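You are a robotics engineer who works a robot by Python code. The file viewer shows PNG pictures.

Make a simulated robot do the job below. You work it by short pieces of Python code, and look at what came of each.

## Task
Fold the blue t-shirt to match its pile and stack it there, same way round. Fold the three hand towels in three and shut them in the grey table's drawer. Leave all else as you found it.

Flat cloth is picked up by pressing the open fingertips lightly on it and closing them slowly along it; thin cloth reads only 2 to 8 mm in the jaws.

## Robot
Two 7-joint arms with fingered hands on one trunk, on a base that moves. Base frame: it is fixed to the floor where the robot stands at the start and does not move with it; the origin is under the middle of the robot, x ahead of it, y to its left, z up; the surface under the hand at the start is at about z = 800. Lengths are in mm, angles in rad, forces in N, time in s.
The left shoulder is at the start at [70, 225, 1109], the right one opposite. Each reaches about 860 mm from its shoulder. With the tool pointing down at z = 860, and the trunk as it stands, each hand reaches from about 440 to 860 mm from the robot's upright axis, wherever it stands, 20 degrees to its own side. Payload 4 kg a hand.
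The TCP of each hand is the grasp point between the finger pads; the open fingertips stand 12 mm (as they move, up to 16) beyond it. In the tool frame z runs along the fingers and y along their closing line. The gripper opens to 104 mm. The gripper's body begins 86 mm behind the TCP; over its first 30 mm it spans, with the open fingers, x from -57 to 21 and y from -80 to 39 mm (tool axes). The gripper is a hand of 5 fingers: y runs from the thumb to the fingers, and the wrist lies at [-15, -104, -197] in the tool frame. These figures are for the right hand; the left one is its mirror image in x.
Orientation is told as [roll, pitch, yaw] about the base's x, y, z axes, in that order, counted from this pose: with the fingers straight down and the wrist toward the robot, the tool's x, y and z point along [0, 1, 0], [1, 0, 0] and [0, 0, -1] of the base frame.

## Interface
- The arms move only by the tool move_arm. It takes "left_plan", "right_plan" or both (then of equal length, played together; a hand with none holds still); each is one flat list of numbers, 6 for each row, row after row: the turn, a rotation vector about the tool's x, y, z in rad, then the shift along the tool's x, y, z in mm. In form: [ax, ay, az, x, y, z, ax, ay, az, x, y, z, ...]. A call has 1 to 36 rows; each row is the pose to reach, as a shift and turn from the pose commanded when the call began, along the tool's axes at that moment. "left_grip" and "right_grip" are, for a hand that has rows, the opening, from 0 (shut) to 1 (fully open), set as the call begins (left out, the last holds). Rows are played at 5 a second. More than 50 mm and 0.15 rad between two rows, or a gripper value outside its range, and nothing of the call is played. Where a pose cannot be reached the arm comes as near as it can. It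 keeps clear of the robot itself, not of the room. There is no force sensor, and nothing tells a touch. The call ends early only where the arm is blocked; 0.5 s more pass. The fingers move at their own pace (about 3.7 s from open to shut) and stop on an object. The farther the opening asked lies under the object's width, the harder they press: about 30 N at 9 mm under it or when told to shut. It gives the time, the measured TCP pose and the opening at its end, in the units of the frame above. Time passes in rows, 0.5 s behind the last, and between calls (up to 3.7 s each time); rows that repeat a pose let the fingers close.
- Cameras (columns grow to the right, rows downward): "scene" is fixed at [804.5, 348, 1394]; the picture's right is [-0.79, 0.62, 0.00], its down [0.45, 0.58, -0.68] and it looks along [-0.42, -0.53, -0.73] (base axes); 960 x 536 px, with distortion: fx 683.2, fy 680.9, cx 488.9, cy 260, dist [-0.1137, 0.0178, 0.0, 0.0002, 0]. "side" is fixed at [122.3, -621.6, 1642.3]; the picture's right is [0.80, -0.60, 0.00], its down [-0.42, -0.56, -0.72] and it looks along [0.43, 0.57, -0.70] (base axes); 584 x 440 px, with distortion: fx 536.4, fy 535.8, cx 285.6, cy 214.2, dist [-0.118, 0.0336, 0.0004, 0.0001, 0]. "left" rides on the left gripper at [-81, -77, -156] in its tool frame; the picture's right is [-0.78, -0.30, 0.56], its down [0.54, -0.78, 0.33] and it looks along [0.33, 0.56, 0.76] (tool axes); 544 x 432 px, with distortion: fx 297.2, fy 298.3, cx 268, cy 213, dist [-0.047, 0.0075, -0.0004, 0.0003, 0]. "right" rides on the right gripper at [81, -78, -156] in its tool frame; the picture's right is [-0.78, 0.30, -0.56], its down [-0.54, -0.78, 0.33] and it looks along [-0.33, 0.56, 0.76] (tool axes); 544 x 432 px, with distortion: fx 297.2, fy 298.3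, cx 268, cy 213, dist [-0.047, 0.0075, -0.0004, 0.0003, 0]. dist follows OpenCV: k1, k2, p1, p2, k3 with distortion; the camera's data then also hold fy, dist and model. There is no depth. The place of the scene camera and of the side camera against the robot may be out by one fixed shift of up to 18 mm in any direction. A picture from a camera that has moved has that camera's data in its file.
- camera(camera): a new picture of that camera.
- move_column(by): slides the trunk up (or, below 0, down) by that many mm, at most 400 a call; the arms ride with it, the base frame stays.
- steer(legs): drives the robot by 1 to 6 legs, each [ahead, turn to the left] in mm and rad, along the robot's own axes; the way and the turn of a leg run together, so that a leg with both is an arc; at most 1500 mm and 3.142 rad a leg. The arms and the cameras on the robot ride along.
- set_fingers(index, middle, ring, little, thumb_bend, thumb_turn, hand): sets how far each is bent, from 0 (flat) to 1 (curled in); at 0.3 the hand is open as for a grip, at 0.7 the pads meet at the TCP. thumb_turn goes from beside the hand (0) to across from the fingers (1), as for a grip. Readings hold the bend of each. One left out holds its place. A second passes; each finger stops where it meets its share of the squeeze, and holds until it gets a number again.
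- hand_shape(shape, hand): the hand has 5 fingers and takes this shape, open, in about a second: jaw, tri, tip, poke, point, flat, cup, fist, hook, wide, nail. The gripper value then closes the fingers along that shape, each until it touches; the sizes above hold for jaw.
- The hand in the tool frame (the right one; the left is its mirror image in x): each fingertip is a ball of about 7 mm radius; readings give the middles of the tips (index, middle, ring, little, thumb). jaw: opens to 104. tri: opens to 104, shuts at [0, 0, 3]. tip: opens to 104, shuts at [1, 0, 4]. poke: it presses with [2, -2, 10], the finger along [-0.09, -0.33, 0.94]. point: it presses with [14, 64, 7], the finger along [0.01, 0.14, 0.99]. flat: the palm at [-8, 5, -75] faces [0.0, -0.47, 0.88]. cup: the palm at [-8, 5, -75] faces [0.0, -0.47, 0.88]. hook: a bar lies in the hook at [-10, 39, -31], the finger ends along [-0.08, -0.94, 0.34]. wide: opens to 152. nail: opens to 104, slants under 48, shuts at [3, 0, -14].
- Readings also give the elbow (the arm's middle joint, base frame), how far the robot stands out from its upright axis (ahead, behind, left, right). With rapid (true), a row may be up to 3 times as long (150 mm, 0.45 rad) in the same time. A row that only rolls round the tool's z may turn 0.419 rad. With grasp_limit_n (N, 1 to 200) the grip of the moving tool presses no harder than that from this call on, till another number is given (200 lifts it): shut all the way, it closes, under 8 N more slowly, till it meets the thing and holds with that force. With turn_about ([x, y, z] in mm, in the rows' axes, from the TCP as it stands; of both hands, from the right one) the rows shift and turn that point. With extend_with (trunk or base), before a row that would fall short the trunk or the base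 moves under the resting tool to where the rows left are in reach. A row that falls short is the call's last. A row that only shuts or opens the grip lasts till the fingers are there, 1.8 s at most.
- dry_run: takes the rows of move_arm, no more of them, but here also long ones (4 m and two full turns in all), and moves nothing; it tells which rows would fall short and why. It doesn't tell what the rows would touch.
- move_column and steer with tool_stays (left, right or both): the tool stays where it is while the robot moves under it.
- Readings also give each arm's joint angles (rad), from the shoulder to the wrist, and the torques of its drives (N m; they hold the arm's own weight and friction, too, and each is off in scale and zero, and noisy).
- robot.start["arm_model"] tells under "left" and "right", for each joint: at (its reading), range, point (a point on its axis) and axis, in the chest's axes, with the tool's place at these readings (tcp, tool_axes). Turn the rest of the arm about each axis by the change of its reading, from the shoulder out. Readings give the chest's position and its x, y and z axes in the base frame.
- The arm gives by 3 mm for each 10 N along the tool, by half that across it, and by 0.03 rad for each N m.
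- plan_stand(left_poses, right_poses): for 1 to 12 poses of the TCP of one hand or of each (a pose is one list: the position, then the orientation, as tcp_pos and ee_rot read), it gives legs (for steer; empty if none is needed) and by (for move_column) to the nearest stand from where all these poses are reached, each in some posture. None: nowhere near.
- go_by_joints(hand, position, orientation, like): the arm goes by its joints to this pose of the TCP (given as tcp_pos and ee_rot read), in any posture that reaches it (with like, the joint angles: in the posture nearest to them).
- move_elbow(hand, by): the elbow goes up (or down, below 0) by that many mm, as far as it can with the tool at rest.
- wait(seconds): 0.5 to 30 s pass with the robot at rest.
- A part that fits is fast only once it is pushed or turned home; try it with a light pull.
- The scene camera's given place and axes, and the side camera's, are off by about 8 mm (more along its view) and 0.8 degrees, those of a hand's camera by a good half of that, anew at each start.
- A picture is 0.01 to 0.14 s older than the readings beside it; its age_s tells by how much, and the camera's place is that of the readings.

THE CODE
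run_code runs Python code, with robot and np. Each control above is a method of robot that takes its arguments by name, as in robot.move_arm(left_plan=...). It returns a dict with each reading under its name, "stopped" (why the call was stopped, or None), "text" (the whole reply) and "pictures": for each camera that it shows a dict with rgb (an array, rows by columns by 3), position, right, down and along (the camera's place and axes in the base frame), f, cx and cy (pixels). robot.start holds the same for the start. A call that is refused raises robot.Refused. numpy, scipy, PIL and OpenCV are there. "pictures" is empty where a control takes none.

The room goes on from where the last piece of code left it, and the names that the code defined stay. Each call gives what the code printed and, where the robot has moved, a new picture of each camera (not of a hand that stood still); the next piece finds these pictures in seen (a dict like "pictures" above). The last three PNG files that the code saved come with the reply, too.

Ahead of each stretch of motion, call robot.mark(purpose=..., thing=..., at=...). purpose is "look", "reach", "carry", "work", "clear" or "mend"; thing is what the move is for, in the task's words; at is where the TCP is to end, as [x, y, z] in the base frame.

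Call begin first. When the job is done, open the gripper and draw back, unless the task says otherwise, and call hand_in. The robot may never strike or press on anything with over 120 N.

Request:
begin()

```text
The code runs in /workdir/runs/start0.
clock: 0.0
left_tcp_pos: [534.6, 199.7, 927.3]
left_ee_rot: [0.0, 0.0, 0.0]
left_finger_gap: 103.7
left_shape: jaw
left_bend: [0.3, 0.3, 0.3, 0.3, 0.3, 0.97]
left_fingertips: [[-5.9, 58.2, 3.1], [11.1, 59.5, 4.1], [28.1, 59.7, 0.3], [43.3, 56.6, -19.7], [-0.3, -58.7, 1.4]]
left_joint angles: [0.66, 0.274, -0.222, 2.073, 0.3, -2.009, 0.356]
left_joint torques: [15.1, 1.91, 1.76, 5.19, -0.28, 0.77, 0.29]
left_elbow: [281.0, 310.0, 870.0]
right_tcp_pos: [544.3, -276.4, 915.0]
right_ee_rot: [0.0, 0.0, 0.0]
right_finger_gap: 103.5
right_shape: jaw
right_bend: [0.3, 0.3, 0.3, 0.3, 0.3, 0.97]
right_fingertips: [[6.2, 57.9, 3.3], [-11.4, 59.1, 4.3], [-27.9, 59.3, 0.4], [-43.0, 56.8, -19.1], [-0.3, -58.4, 2.0]]
right_joint angles: [0.667, 0.714, -0.325, 2.016, 0.688, -1.728, 0.529]
right_joint torques: [11.39, 4.9, 3.15, 1.4, -0.49, 0.54, 0.01]
right_elbow: [242.0, -436.0, 922.0]
trunk travel left (down, up): [-604.0, 336.0]
robot x, y, heading: [2.6, 1.2, 0.003]
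stands out: [620.0, 270.0, 370.0, 520.0]
chest position: [0.2, -0.1, 1109.4]
chest axes: [[1.0, 0.0, -0.0002], [0.0, 1.0, 0.0], [0.0002, 0.0, 1.0]]
at 0 s; pictures: scene, right, left, side
```

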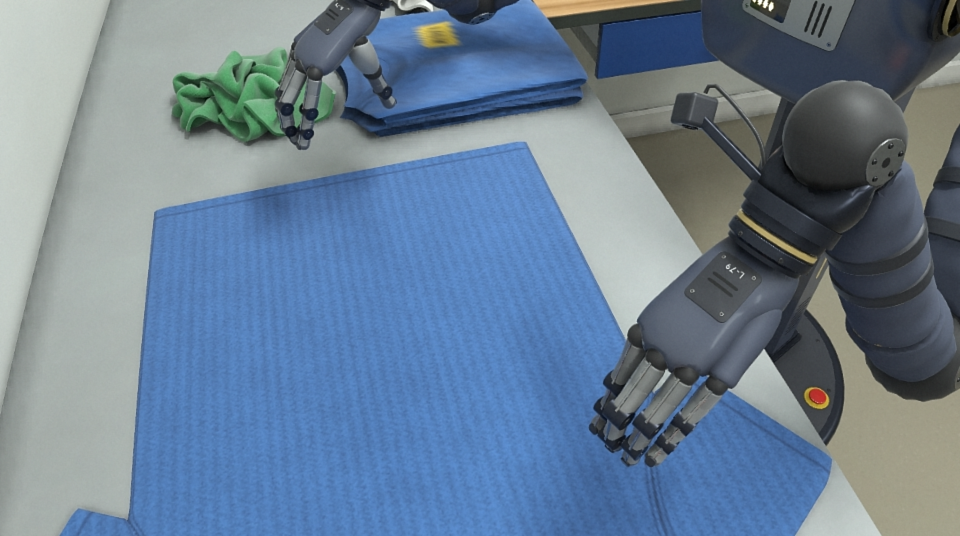

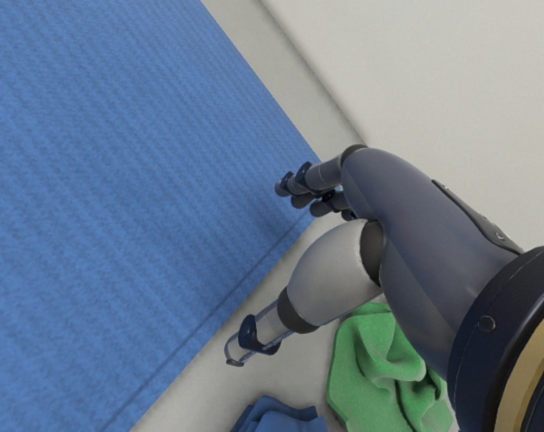

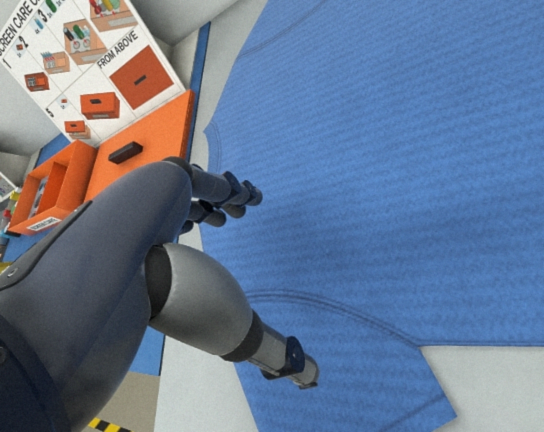

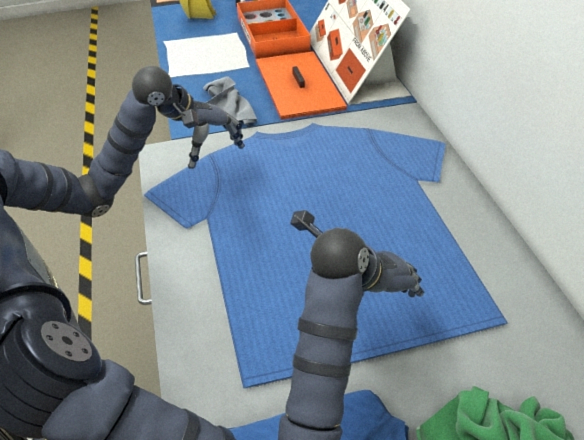

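```python
import numpy as np, cv2
from PIL import Image
S=robot.start
print(S.keys())
for k,v in S['pictures'].items():
    print(k,{a:(b if a!='rgb' else b.shape) for a,b in v.items()})
print(S['arm_model'])
def save(rgb,name,s=2,crop=None):
    im=rgb if crop is None else rgb[crop[1]:crop[3],crop[0]:crop[2]]
    Image.fromarray(im).resize((int(im.shape[1]*s),int(im.shape[0]*s)),Image.LANCZOS).save(name)
save(S['pictures']['scene']['rgb'],'a.png',2)
save(S['pictures']['side']['rgb'],'b.png',3)
```

```text
dict_keys(['stopped', 'text', 'clock', 'left_tcp_pos', 'left_ee_rot', 'left_finger_gap', 'left_shape', 'left_bend', 'left_fingertips', 'left_joint angles', 'left_joint torques', 'left_elbow', 'right_tcp_pos', 'right_ee_rot', 'right_finger_gap', 'right_shape', 'right_bend', 'right_fingertips', 'right_joint angles', 'right_joint torques', 'right_elbow', 'trunk travel left (down, up)', 'robot x, y, heading', 'stands out', 'chest position', 'chest axes', 'pictures', 'arm_model'])
scene {'position': array([ 804.5,  348. , 1394. ]), 'right': array([-0.7882,  0.6154,  0.    ]), 'down': array([ 0.452 ,  0.579 , -0.6786]), 'along': array([-0.4176, -0.5349, -0.7345]), 'f': 683.2, 'cx': 488.9, 'cy': 260.0, 'fy': 680.9, 'dist': array([-0.1137,  0.0178,  0.    ,  0.0002,  0.    ]), 'model': 'radial', 'age_s': 0.046, 'rgb': (536, 960, 3)}
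right {'position': array([ 466.6, -194.5, 1070.2]), 'right': array([ 0.2953, -0.7748,  0.559 ]), 'down': array([-0.7762, -0.5358, -0.3325]), 'along': array([ 0.557 , -0.3357, -0.7596]), 'f': 297.2, 'cx': 268.0, 'cy': 213.0, 'fy': 298.3, 'dist': array([-0.047 ,  0.0075, -0.0004,  0.0003,  0.    ]), 'model': 'radial', 'age_s': 0.021, 'rgb': (432, 544, 3)}
left {'position': array([ 457.3,  119.1, 1084.3]), 'right': array([-0.2961, -0.7767, -0.556 ]), 'down': array([-0.7761,  0.535 , -0.3339]), 'along': array([ 0.5567,  0.3327, -0.7612]), 'f': 297.2, 'cx': 268.0, 'cy': 213.0, 'fy': 298.3, 'dist': array([-0.047 ,  0.0075, -0.0004,  0.0003,  0.    ]), 'model': 'radial', 'age_s': 0.047, 'rgb': (432, 544, 3)}
side {'position': array([ 122.3, -621.6, 1642.3]), 'right': array([ 0.7981, -0.6025,  0.    ]), 'down': array([-0.4203, -0.5567, -0.7165]), 'along': array([ 0.4317,  0.5719, -0.6976]), 'f': 536.4, 'cx': 285.6, 'cy': 214.2, 'fy': 535.8, 'dist': array([-1.18e-01,  3.36e-02,  4.00e-04,  1.00e-04,  0.00e+00]), 'model': 'radial', 'age_s': 0.079, 'rgb': (440, 584, 3)}
{'left': {'at': [0.66026, 0.27419, -0.22235, 2.07363, 0.29985, -2.00922, 0.35657], 'range': [[-1.15192, 2.96706], [-0.40143, 2.56563], [-2.56563, 2.56563], [0.03491, 2.51327], [-2.86234, 2.86234], [-2.00713, 2.00713], [-3.00197, 3.00197]], 'point': [[69.8, 155.1, 0.1], [69.8, 225.1, 0.1], [128.3, 251.9, -75.2], [280.8, 310.2, -239.8], [340.9, 281.5, -163.5], [429.9, 214.8, 15.5], [463.0, 214.8, -28.4]], 'axis': [[0.0, -1.0, 0.0], [0.7897, 0.0, 0.6134], [-0.5905, -0.2707, 0.7603], [-0.0121, -0.939, -0.3438], [-0.4224, 0.3164, -0.8494], [-0.2793, -0.9369, -0.2101], [-0.6014, 0.0001, 0.7989]], 'slides': [False, False, False, False, False, False, False], 'tcp': [534.2, 199.8, -181.8], 'tool_axes': [[0.0005, 1.0, 0.0002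], [1.0, -0.0005, -0.0005], [-0.0005, 0.0002, -1.0]]}, 'right': {'at': [0.66724, 0.71401, -0.32393, 2.0162, 0.68818, -1.72735, 0.52883], 'range': [[-1.15192, 2.96706], [-0.40143, 2.56563], [-2.56563, 2.56563], [0.03491, 2.51327], [-2.86234, 2.86234], [-2.00713, 2.00713], [-3.00197, 3.00197]], 'point': [[69.8, -154.9, 0.1], [69.8, -224.9, 0.1], [116.1, -289.8, -58.7], [241.6, -436.2, -187.3], [315.8, -396.5, -131.2], [439.5, -291.2, 3.2], [472.6, -291.2, -40.7]], 'axis': [[0.0, -1.0, 0.0], [-0.7855, 0.0, -0.6189], [0.4678, -0.6549, -0.5936], [-0.1341, -0.7164, 0.6847], [0.5869, 0.4993, 0.6374], [0.4035, -0.8629, 0.3044], [0.6019, -0.0002, -0.7986]], 'slides': [False, False, False, False, False, False, False], 'tcp': [544.0, -276.3, -194.1], 'tool_axes': [[-0.0007, 1.0, -0.0008], [1.0, 0.0007, 0.0001], [0.0001, -0.0008, -1.0]]}}
at 0 s; pictures: a.png, b.png
```

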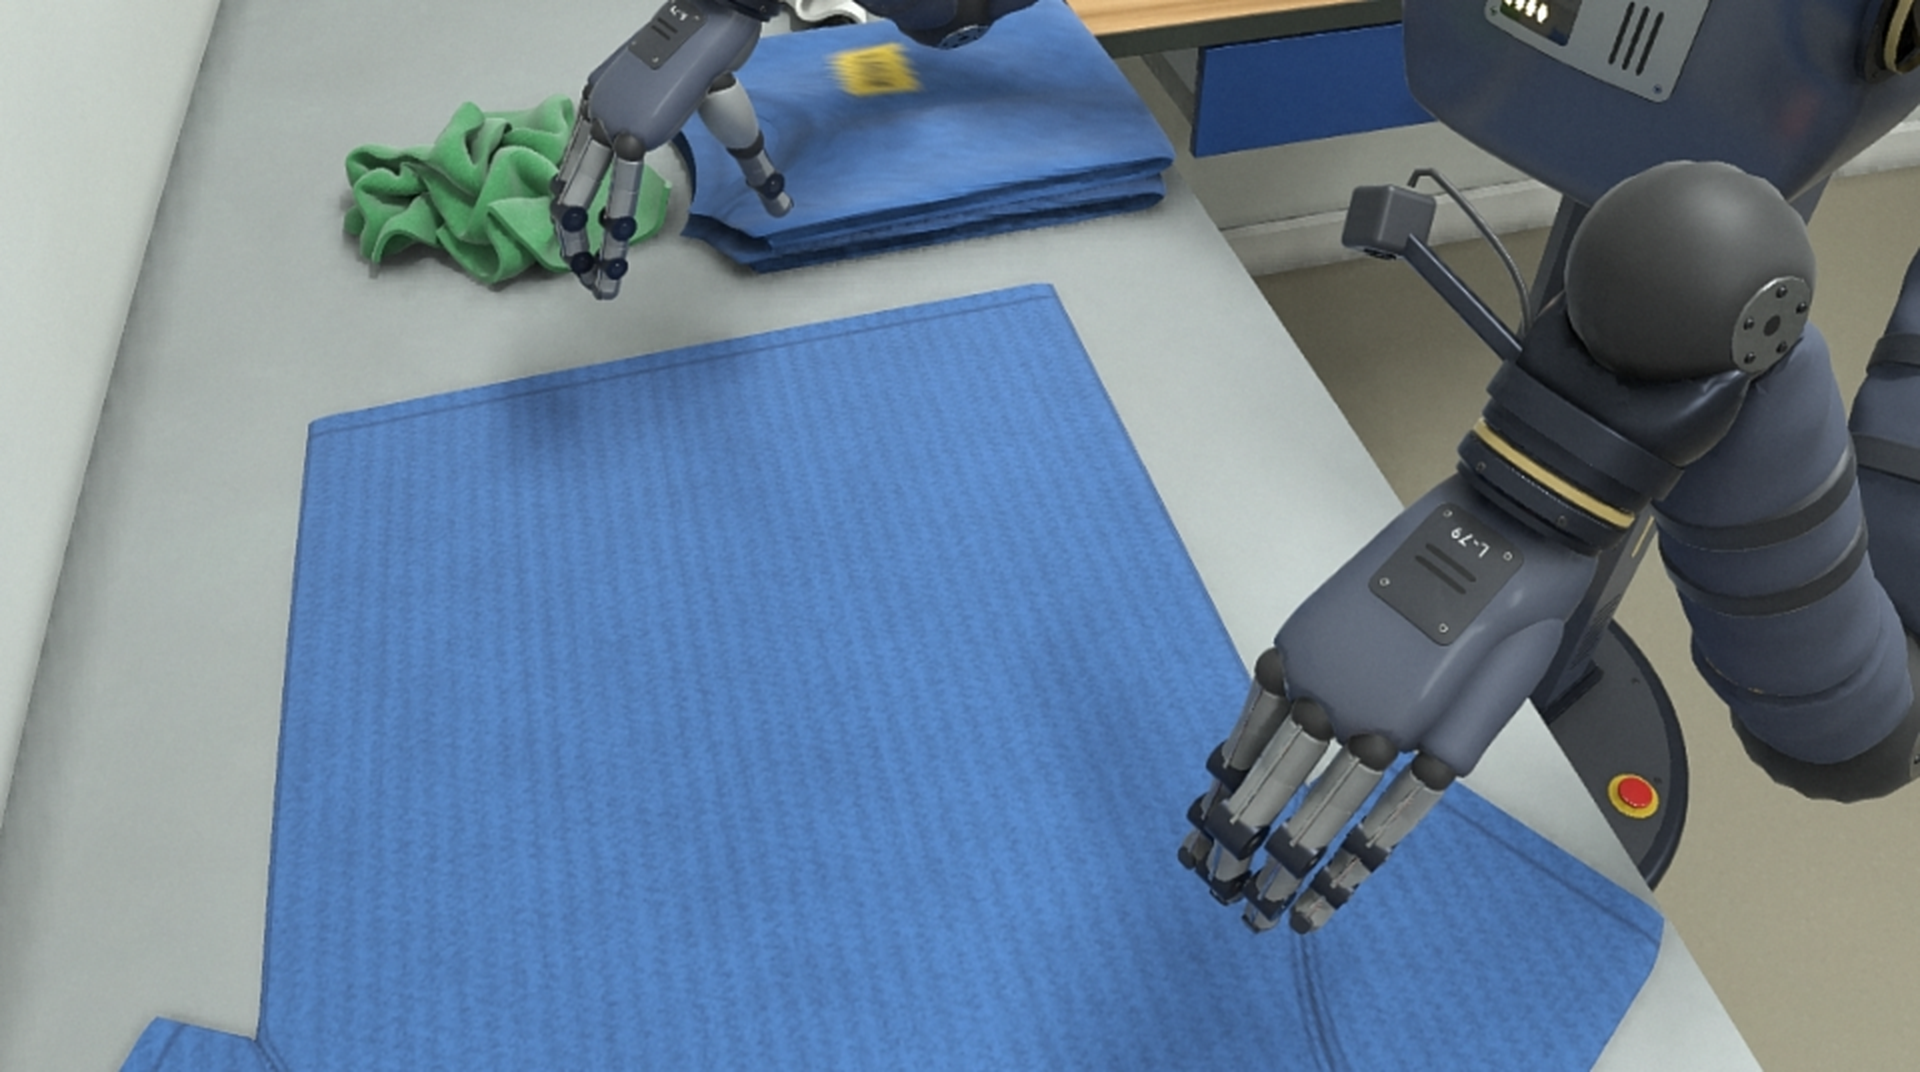

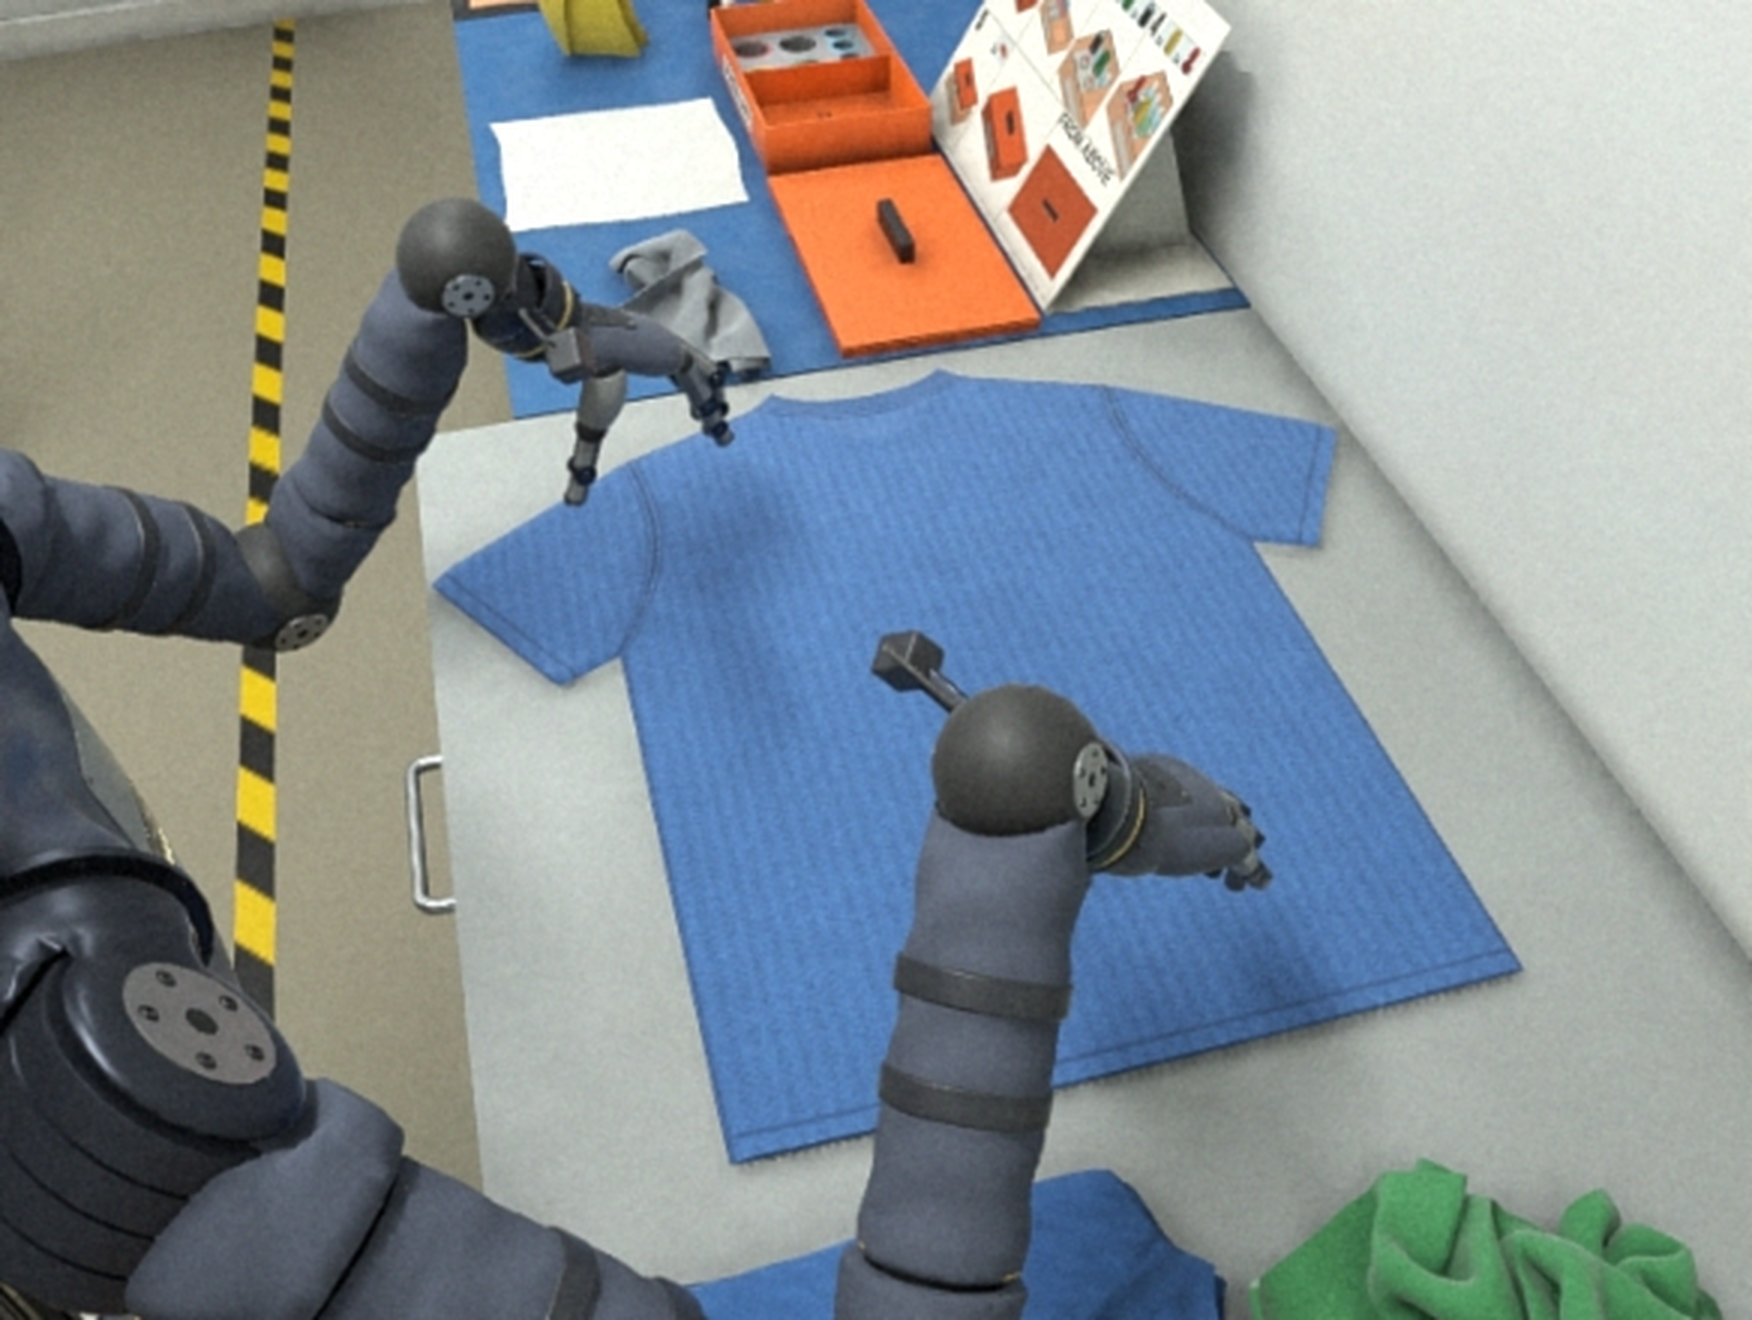

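```python
from scipy.spatial.transform import Rotation as Rot
def KD(c): return np.array([[c['f'],0,c['cx']],[0,c.get('fy',c['f']),c['cy']],[0,0,1]]),np.array(c.get('dist',np.zeros(5)),float)
def Rc(c): return np.array([c['right'],c['down'],c['along']],float)
def proj(c,P):
    P=np.atleast_2d(np.array(P,float)); q=(P-c['position'])@Rc(c).T
    K,D=KD(c); x=q[:,0]/q[:,2]; y=q[:,1]/q[:,2]; r2=x*x+y*y
    rad=1+D[0]*r2+D[1]*r2*r2+D[4]*r2**3
    xd=x*rad+2*D[2]*x*y+D[3]*(r2+2*x*x); yd=y*rad+D[2]*(r2+2*y*y)+2*D[3]*x*y
    uv=np.stack([K[0,0]*xd+K[0,2],K[1,1]*yd+K[1,2]],1)
    uv[(q[:,2]<=0)|(r2>2.2)]=-1000
    return uv
def ray(c,uv):
    K,D=KD(c); n=cv2.undistortPointsIter(np.array(uv,float).reshape(-1,1,2),K,D,None,None,(3,50,1e-9)).reshape(-1,2)
    d=np.c_[n,np.ones(len(n))]@Rc(c); return d/np.linalg.norm(d,axis=1,keepdims=True)
def back(c,uv,z=800):
    d=ray(c,uv); t=(z-c['position'][2])/d[:,2]; return c['position']+d*t[:,None]
def tri(obs):
    A=np.zeros((3,3));b=np.zeros(3)
    for c,uv in obs:
        d=ray(c,[uv])[0]; M=np.eye(3)-np.outer(d,d); A+=M; b+=M@c['position']
    P=np.linalg.solve(A,b)
    return P,[float(np.linalg.norm(np.cross(P-c['position'],ray(c,[uv])[0]))) for c,uv in obs]
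def ortho(c,x0,x1,y0,y1,z=800,s=1.0,grid=100,T=None):
    # picture: up=+x, left=+y
    xs=np.arange(x1,x0,-1/s); ys=np.arange(y1,y0,-1/s)
    X,Y=np.meshgrid(xs,ys,indexing='ij'); P=np.stack([X.ravel(),Y.ravel(),np.full(X.size,z)],1)
    if T is not None: P=T(P)
    uv=proj(c,P).reshape(X.shape+(2,)).astype(np.float32)
    im=cv2.remap(c['rgb'],uv[...,0],uv[...,1],cv2.INTER_CUBIC)
    if grid:
        o=im.copy()
        for x in np.arange(np.ceil(x0/grid)*grid,x1,grid):
            r=int(round((x1-x)*s)); cv2.line(o,(0,r),(im.shape[1],r),(255,255,0),1)
        for y in np.arange(np.ceil(y0/grid)*grid,y1,grid):
            r=int(round((y1-y)*s)); cv2.line(o,(r,0),(r,im.shape[0]),(255,255,0),1)
        im=cv2.addWeighted(o,0.35,im,0.65,0)
        for x in np.arange(np.ceil(x0/grid)*grid,x1,grid):
            cv2.putText(im,str(int(x)),(2,int((x1-x)*s)-2),0,0.45,(255,0,0),1)
        for y in np.arange(np.ceil(y0/grid)*grid,y1,grid):
            cv2.putText(im,str(int(y)),(int((y1-y)*s)+2,12),0,0.45,(255,0,0),1)
    return im
P0=S['pictures']
Image.fromarray(ortho(P0['scene'],-100,1300,-1100,700)).save('a.png')
Image.fromarray(ortho(P0['side'],0,1700,-800,1200,s=0.9)).save('b.png')
```

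```text
at 0 s; pictures: a.png, b.png
```

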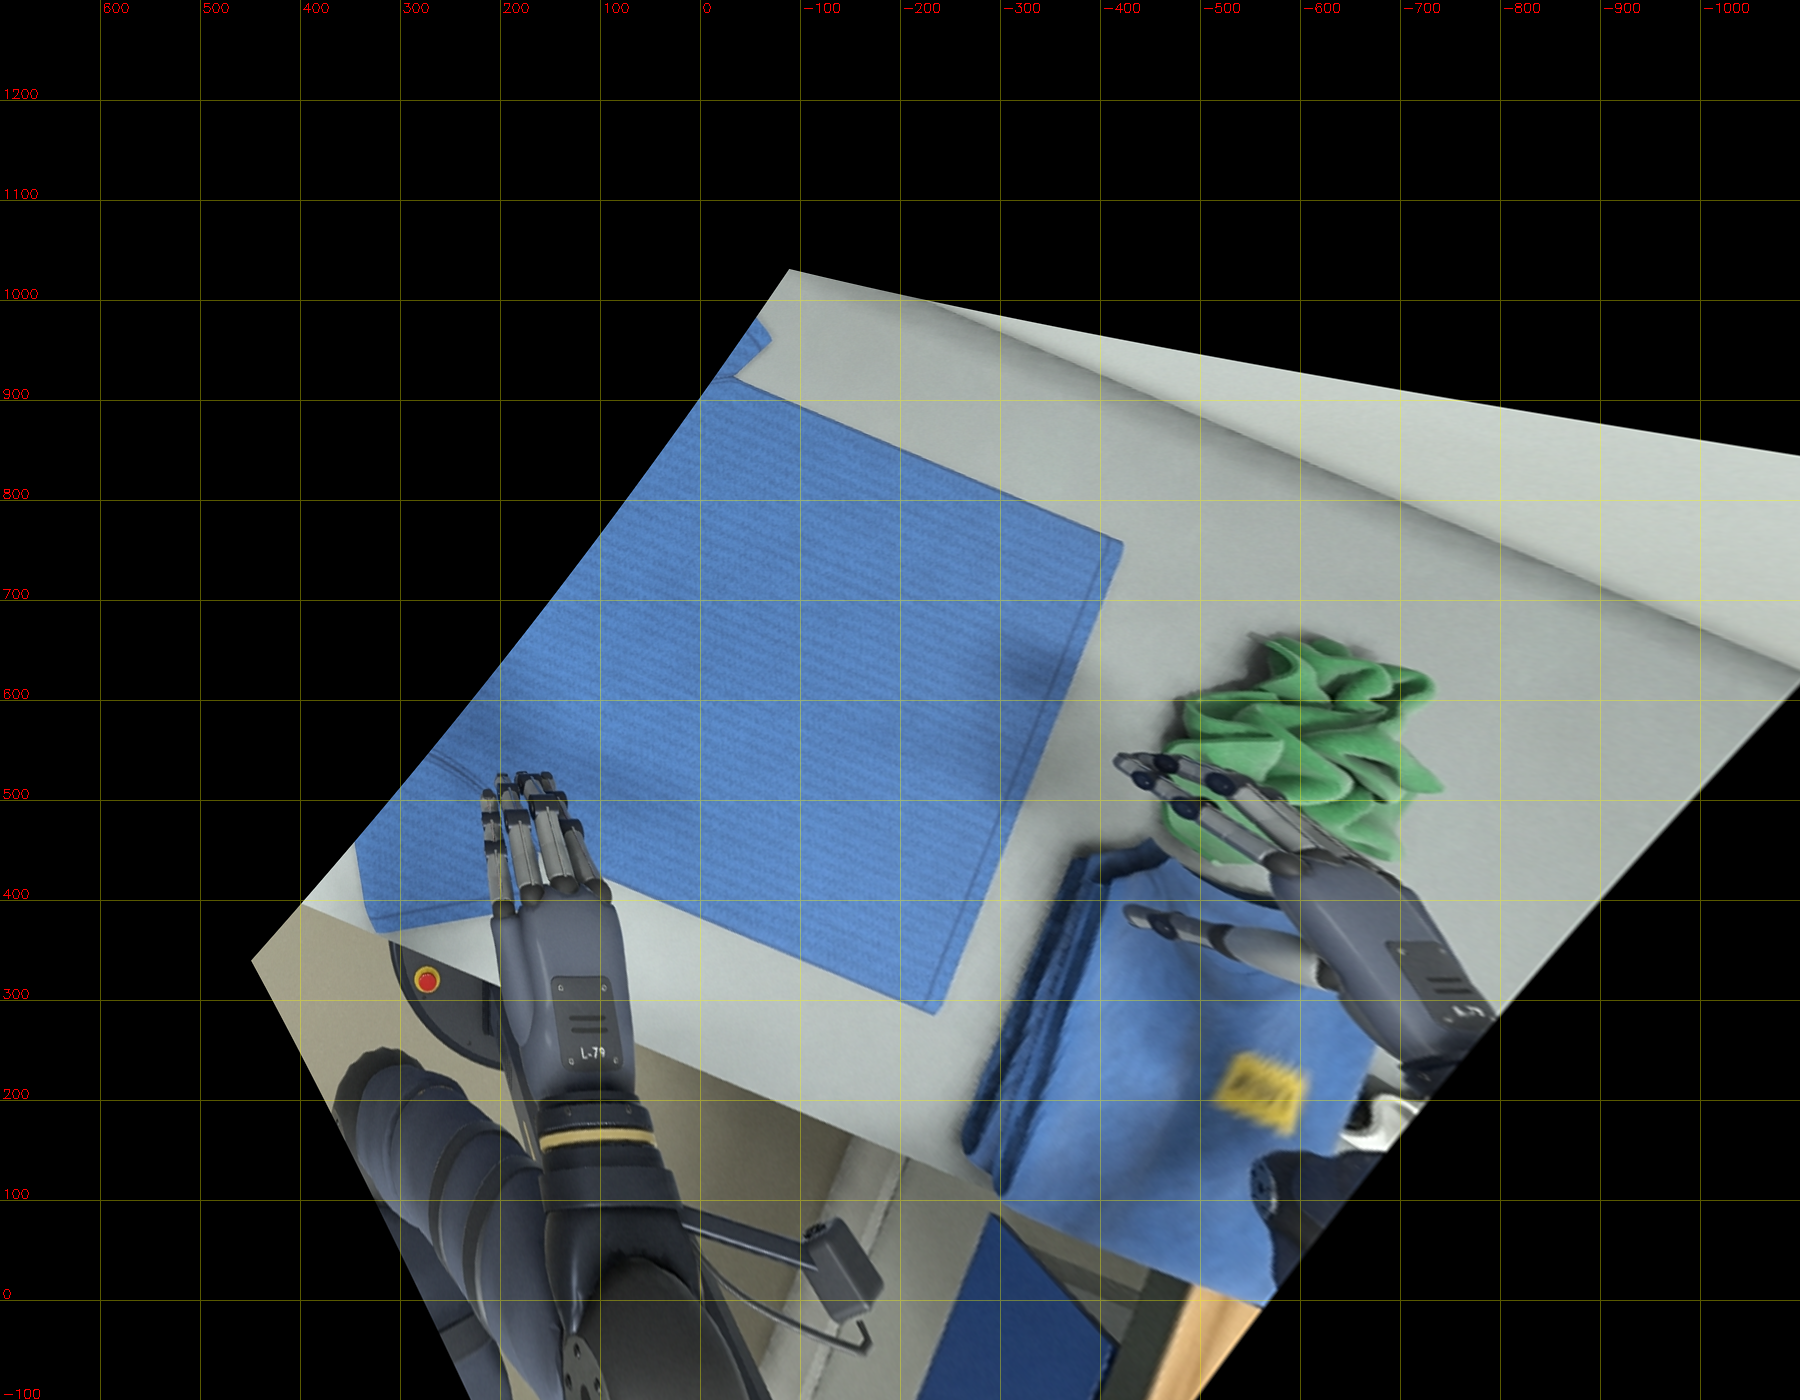

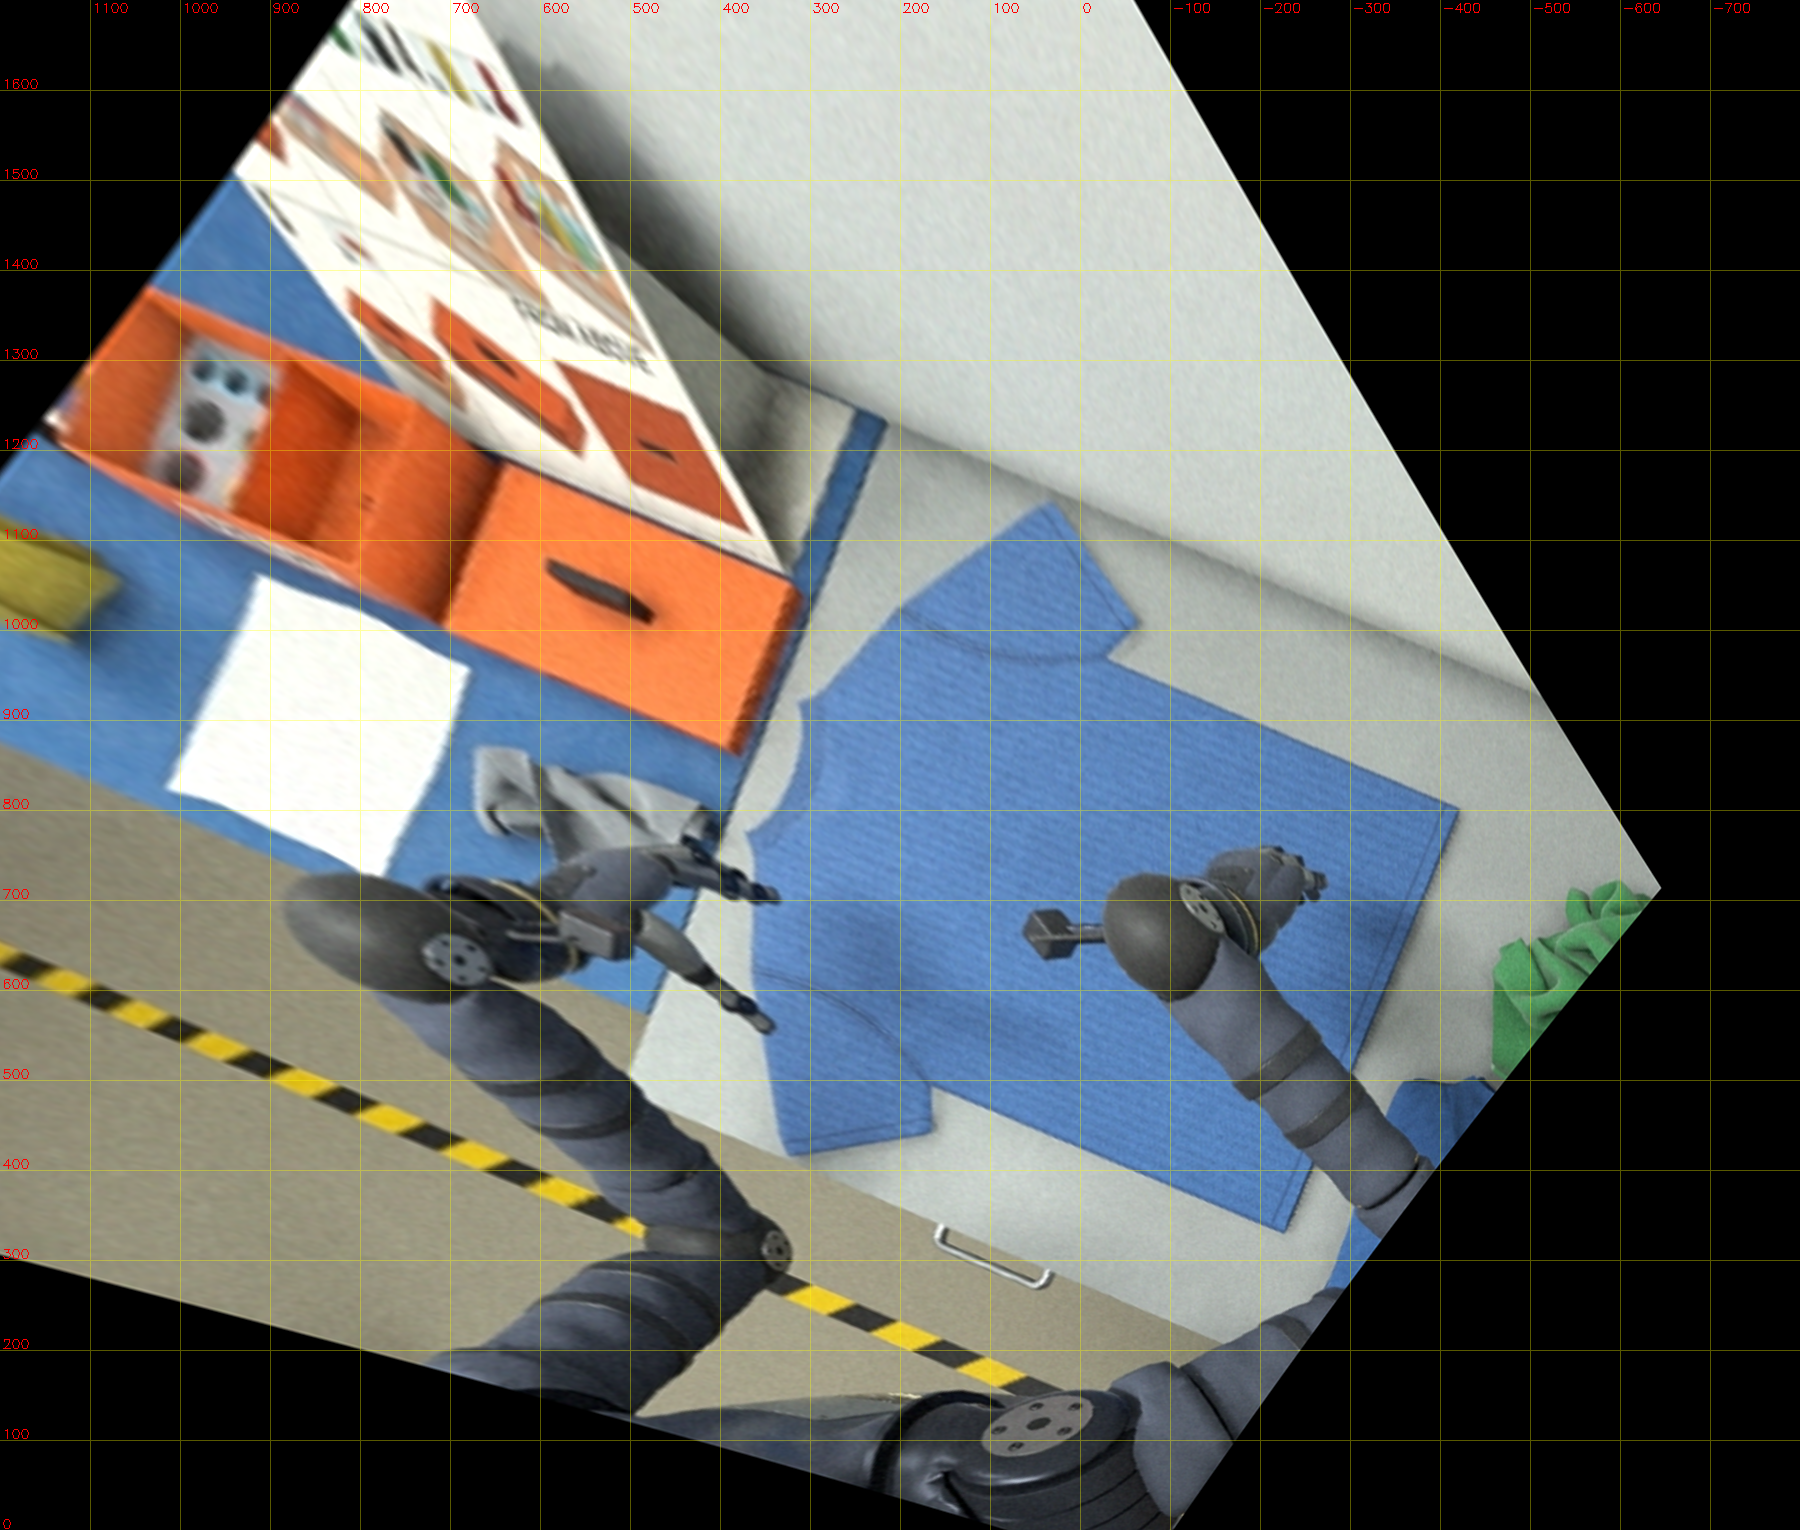

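```python
R0=np.array([[0,1,0],[1,0,0],[0,0,-1]],float).T
def Rof(rpy): return Rot.from_euler('xyz',rpy).as_matrix()@R0
def rpyof(R): return Rot.from_matrix(R@R0.T).as_euler('xyz')
def tips(st,h): return np.array(st[h+'_tcp_pos'])+np.array(st[h+'_fingertips'])@Rof(st[h+'_ee_rot']).T
def zoom(c,box,s,pts=None,ticks=20):
    x0,y0,x1,y1=box
    im=np.array(Image.fromarray(c['rgb'][y0:y1,x0:x1]).resize((int((x1-x0)*s),int((y1-y0)*s)),Image.BICUBIC))
    if ticks:
        for x in range((x0//ticks+1)*ticks,x1,ticks):
            X=int((x-x0+0.5)*s); cv2.line(im,(X,0),(X,8),(255,0,0),1); cv2.putText(im,str(x),(X-12,20),0,0.4,(255,0,0),1)
        for y in range((y0//ticks+1)*ticks,y1,ticks):
            Y=int((y-y0+0.5)*s); cv2.line(im,(0,Y),(8,Y),(255,0,0),1); cv2.putText(im,str(y),(10,Y+4),0,0.4,(255,0,0),1)
    if pts is not None:
        for u,v in proj(c,pts):
            cv2.circle(im,(int((u-x0+0.5)*s),int((v-y0+0.5)*s)),4,(255,0,0),1)
    return im
def hcat(L):
    H=max(i.shape[0] for i in L); return np.hstack([np.pad(i,((0,H-i.shape[0]),(0,4),(0,0))) for i in L])
def vcat(L):
    W=max(i.shape[1] for i in L); return np.vstack([np.pad(i,((0,4),(0,W-i.shape[1]),(0,0))) for i in L])
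def out(im,n='a.png'): Image.fromarray(im).save(n)
TL=tips(S,'left');TR=tips(S,'right');A=np.vstack([TL,TR])
for k in P0: print(k,proj(P0[k],A).round(1).tolist())
out(hcat([zoom(P0['scene'],(260,50,420,170),5,A),zoom(P0['scene'],(560,370,720,490),5,A)]),'a.png')
out(hcat([zoom(P0['side'],(170,110,270,190),8,A),zoom(P0['side'],(370,240,470,320),8,A)]),'b.png')
out(hcat([zoom(P0['left'],(140,0,544,432),2.2,TL),zoom(P0['right'],(0,0,460,432),2.2,TR)]),'c.png')
```

```text
scene [[583.3, 434.9], [597.3, 452.3], [613.7, 466.5], [635.9, 466.8], [690.6, 359.7], [295.1, 153.3], [287.5, 147.0], [280.4, 137.6], [273.2, 117.2], [378.8, 112.5]]
right [[-1000.0, -1000.0], [-1000.0, -1000.0], [-1000.0, -1000.0], [-1000.0, -1000.0], [-1000.0, -1000.0], [281.6, 196.8], [298.6, 208.9], [317.5, 218.4], [349.3, 223.5], [233.7, 364.8]]
left [[255.8, 197.2], [239.3, 208.7], [220.0, 218.6], [188.0, 224.1], [305.6, 365.0], [-1000.0, -1000.0], [-1000.0, -1000.0], [-1000.0, -1000.0], [-1000.0, -1000.0], [-1000.0, -1000.0]]
side [[232.7, 151.6], [229.0, 148.0], [224.9, 142.9], [219.3, 132.9], [184.5, 170.3], [385.1, 287.4], [392.7, 293.9], [400.1, 298.6], [407.4, 298.1], [336.5, 323.9]]
at 0 s; pictures: a.png, b.png, c.png
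```

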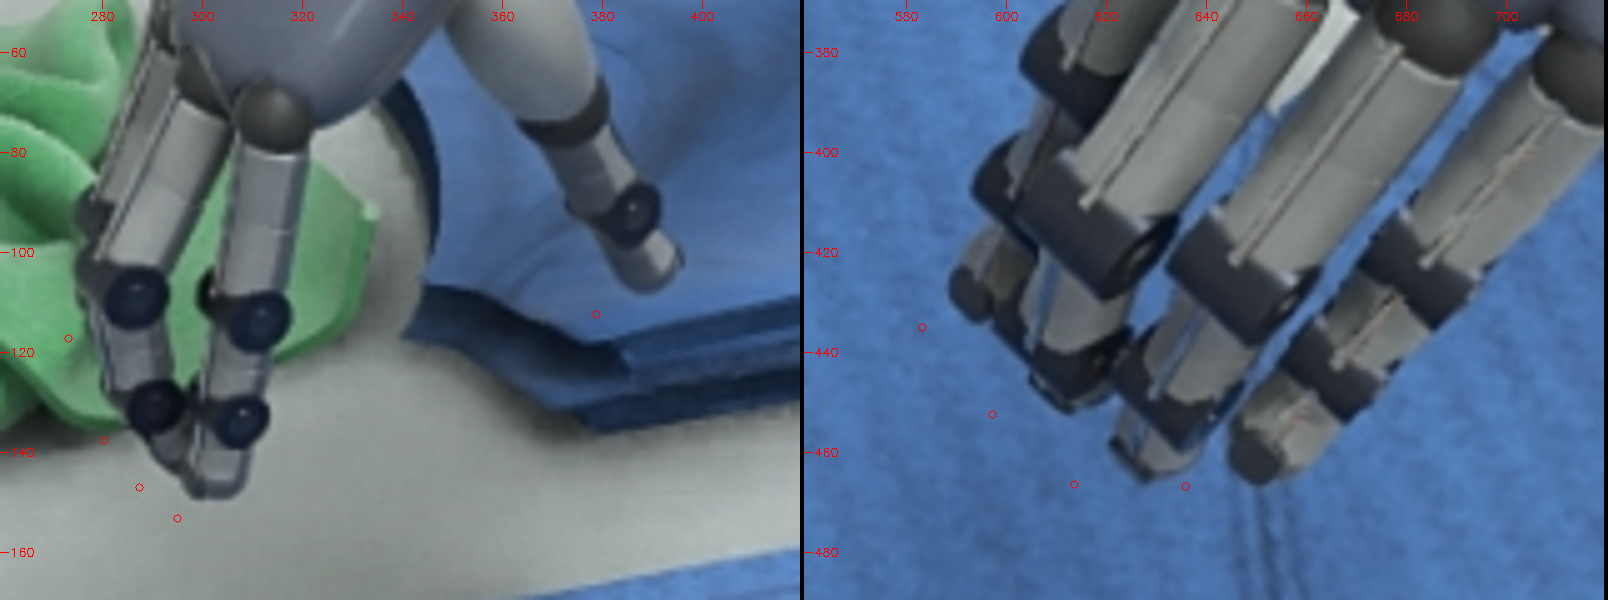

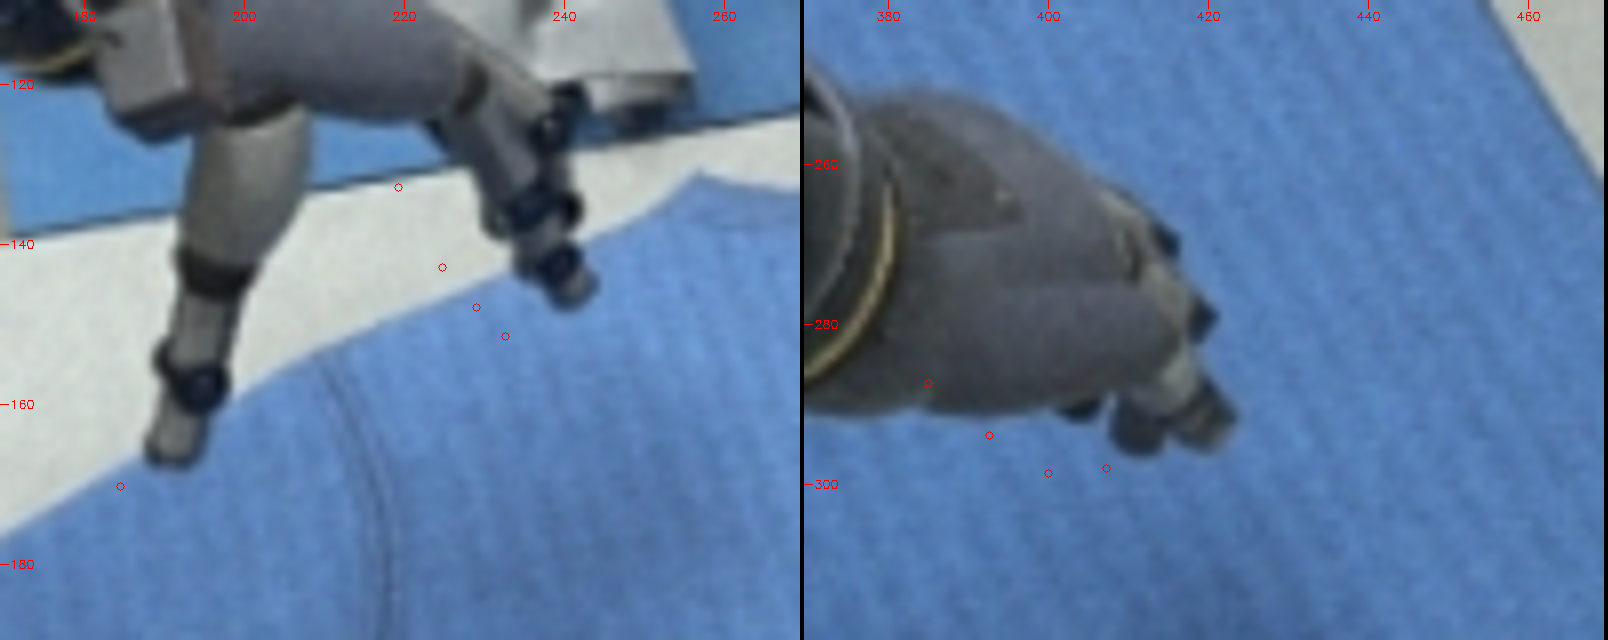

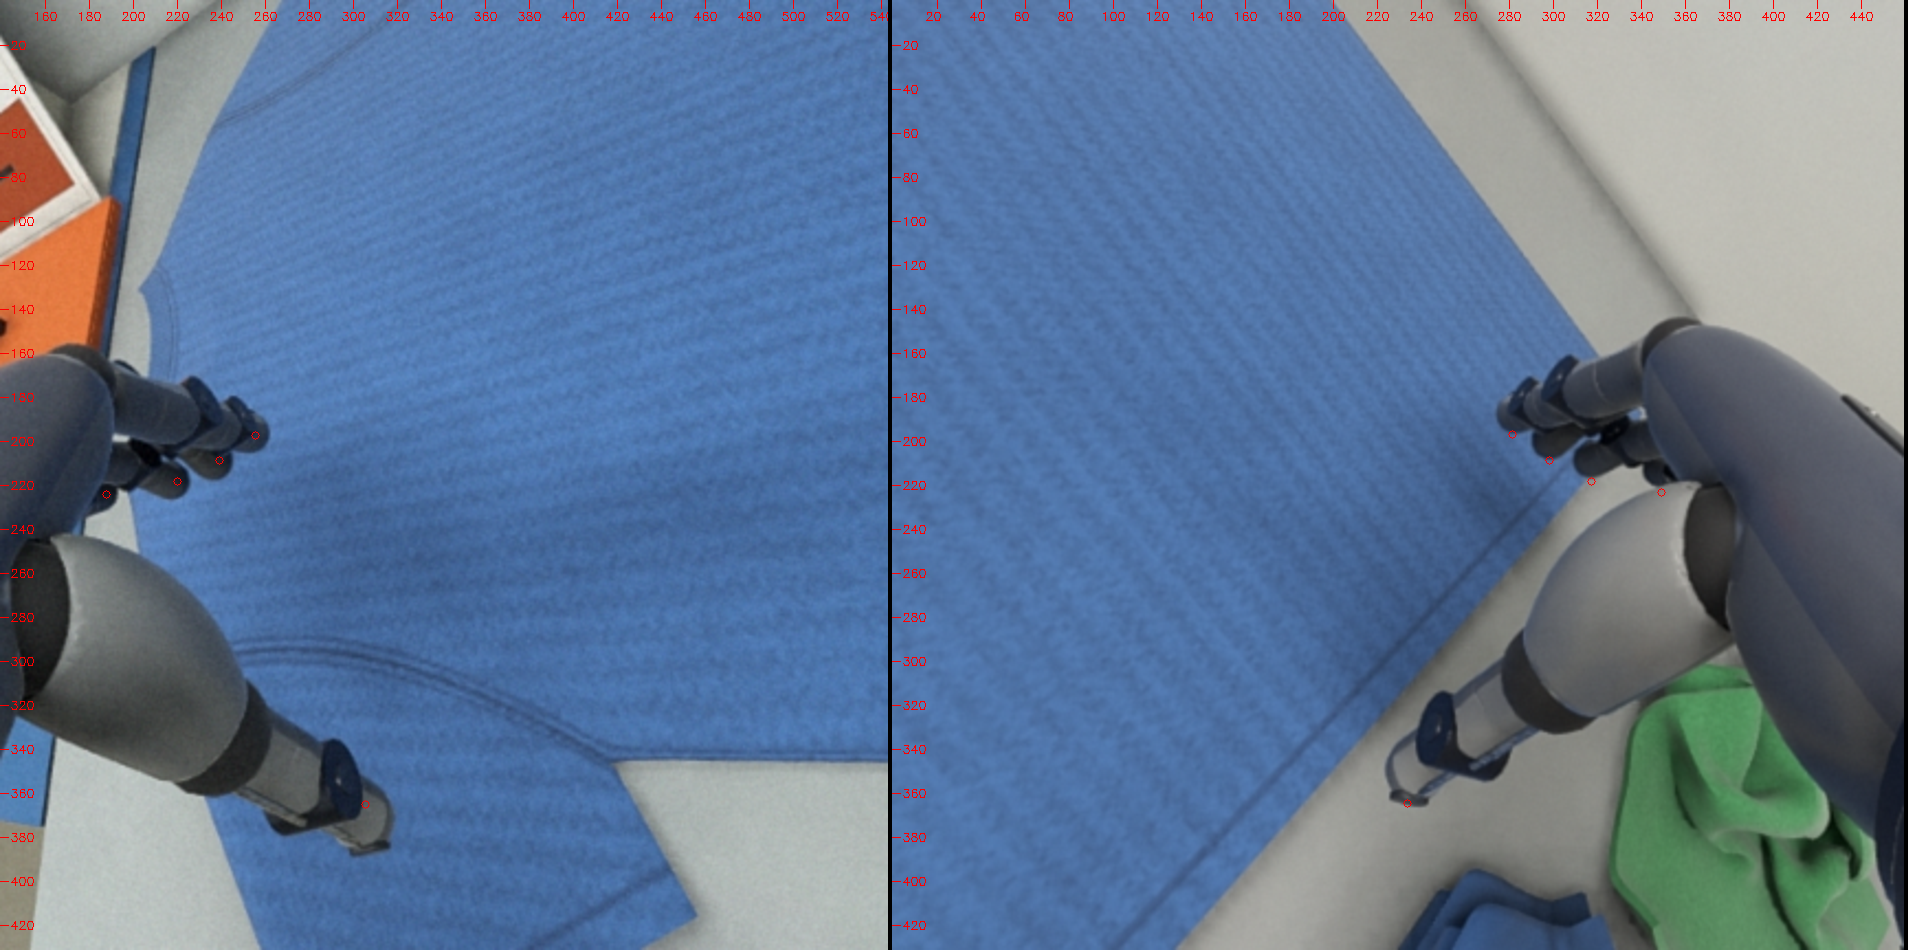

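```python
def crops(c,L,r=16,s=10):
    ims=[]
    H,W=c['rgb'].shape[:2]
    for u,v in L:
        x0=int(np.clip(u-r,0,W-2*r));y0=int(np.clip(v-r,0,H-2*r))
        ims.append(zoom(c,(x0,y0,x0+2*r,y0+2*r),s,ticks=5))
    return hcat(ims)
out(vcat([crops(P0['scene'],[(155,211),(526,142),(129,519),(79,509),(831,460)]),
 crops(P0['side'],[(506,322),(244,387),(418,181),(440,182),(145,194)]),
 crops(P0['side'],[(188,228),(207,219),(313,123),(257,132),(445,143)]),
 crops(P0['left'],[(419,346),(456,415),(203,131),(159,374),(209,21)])]),'a.png')
```

```text
at 0 s; pictures: a.png
```

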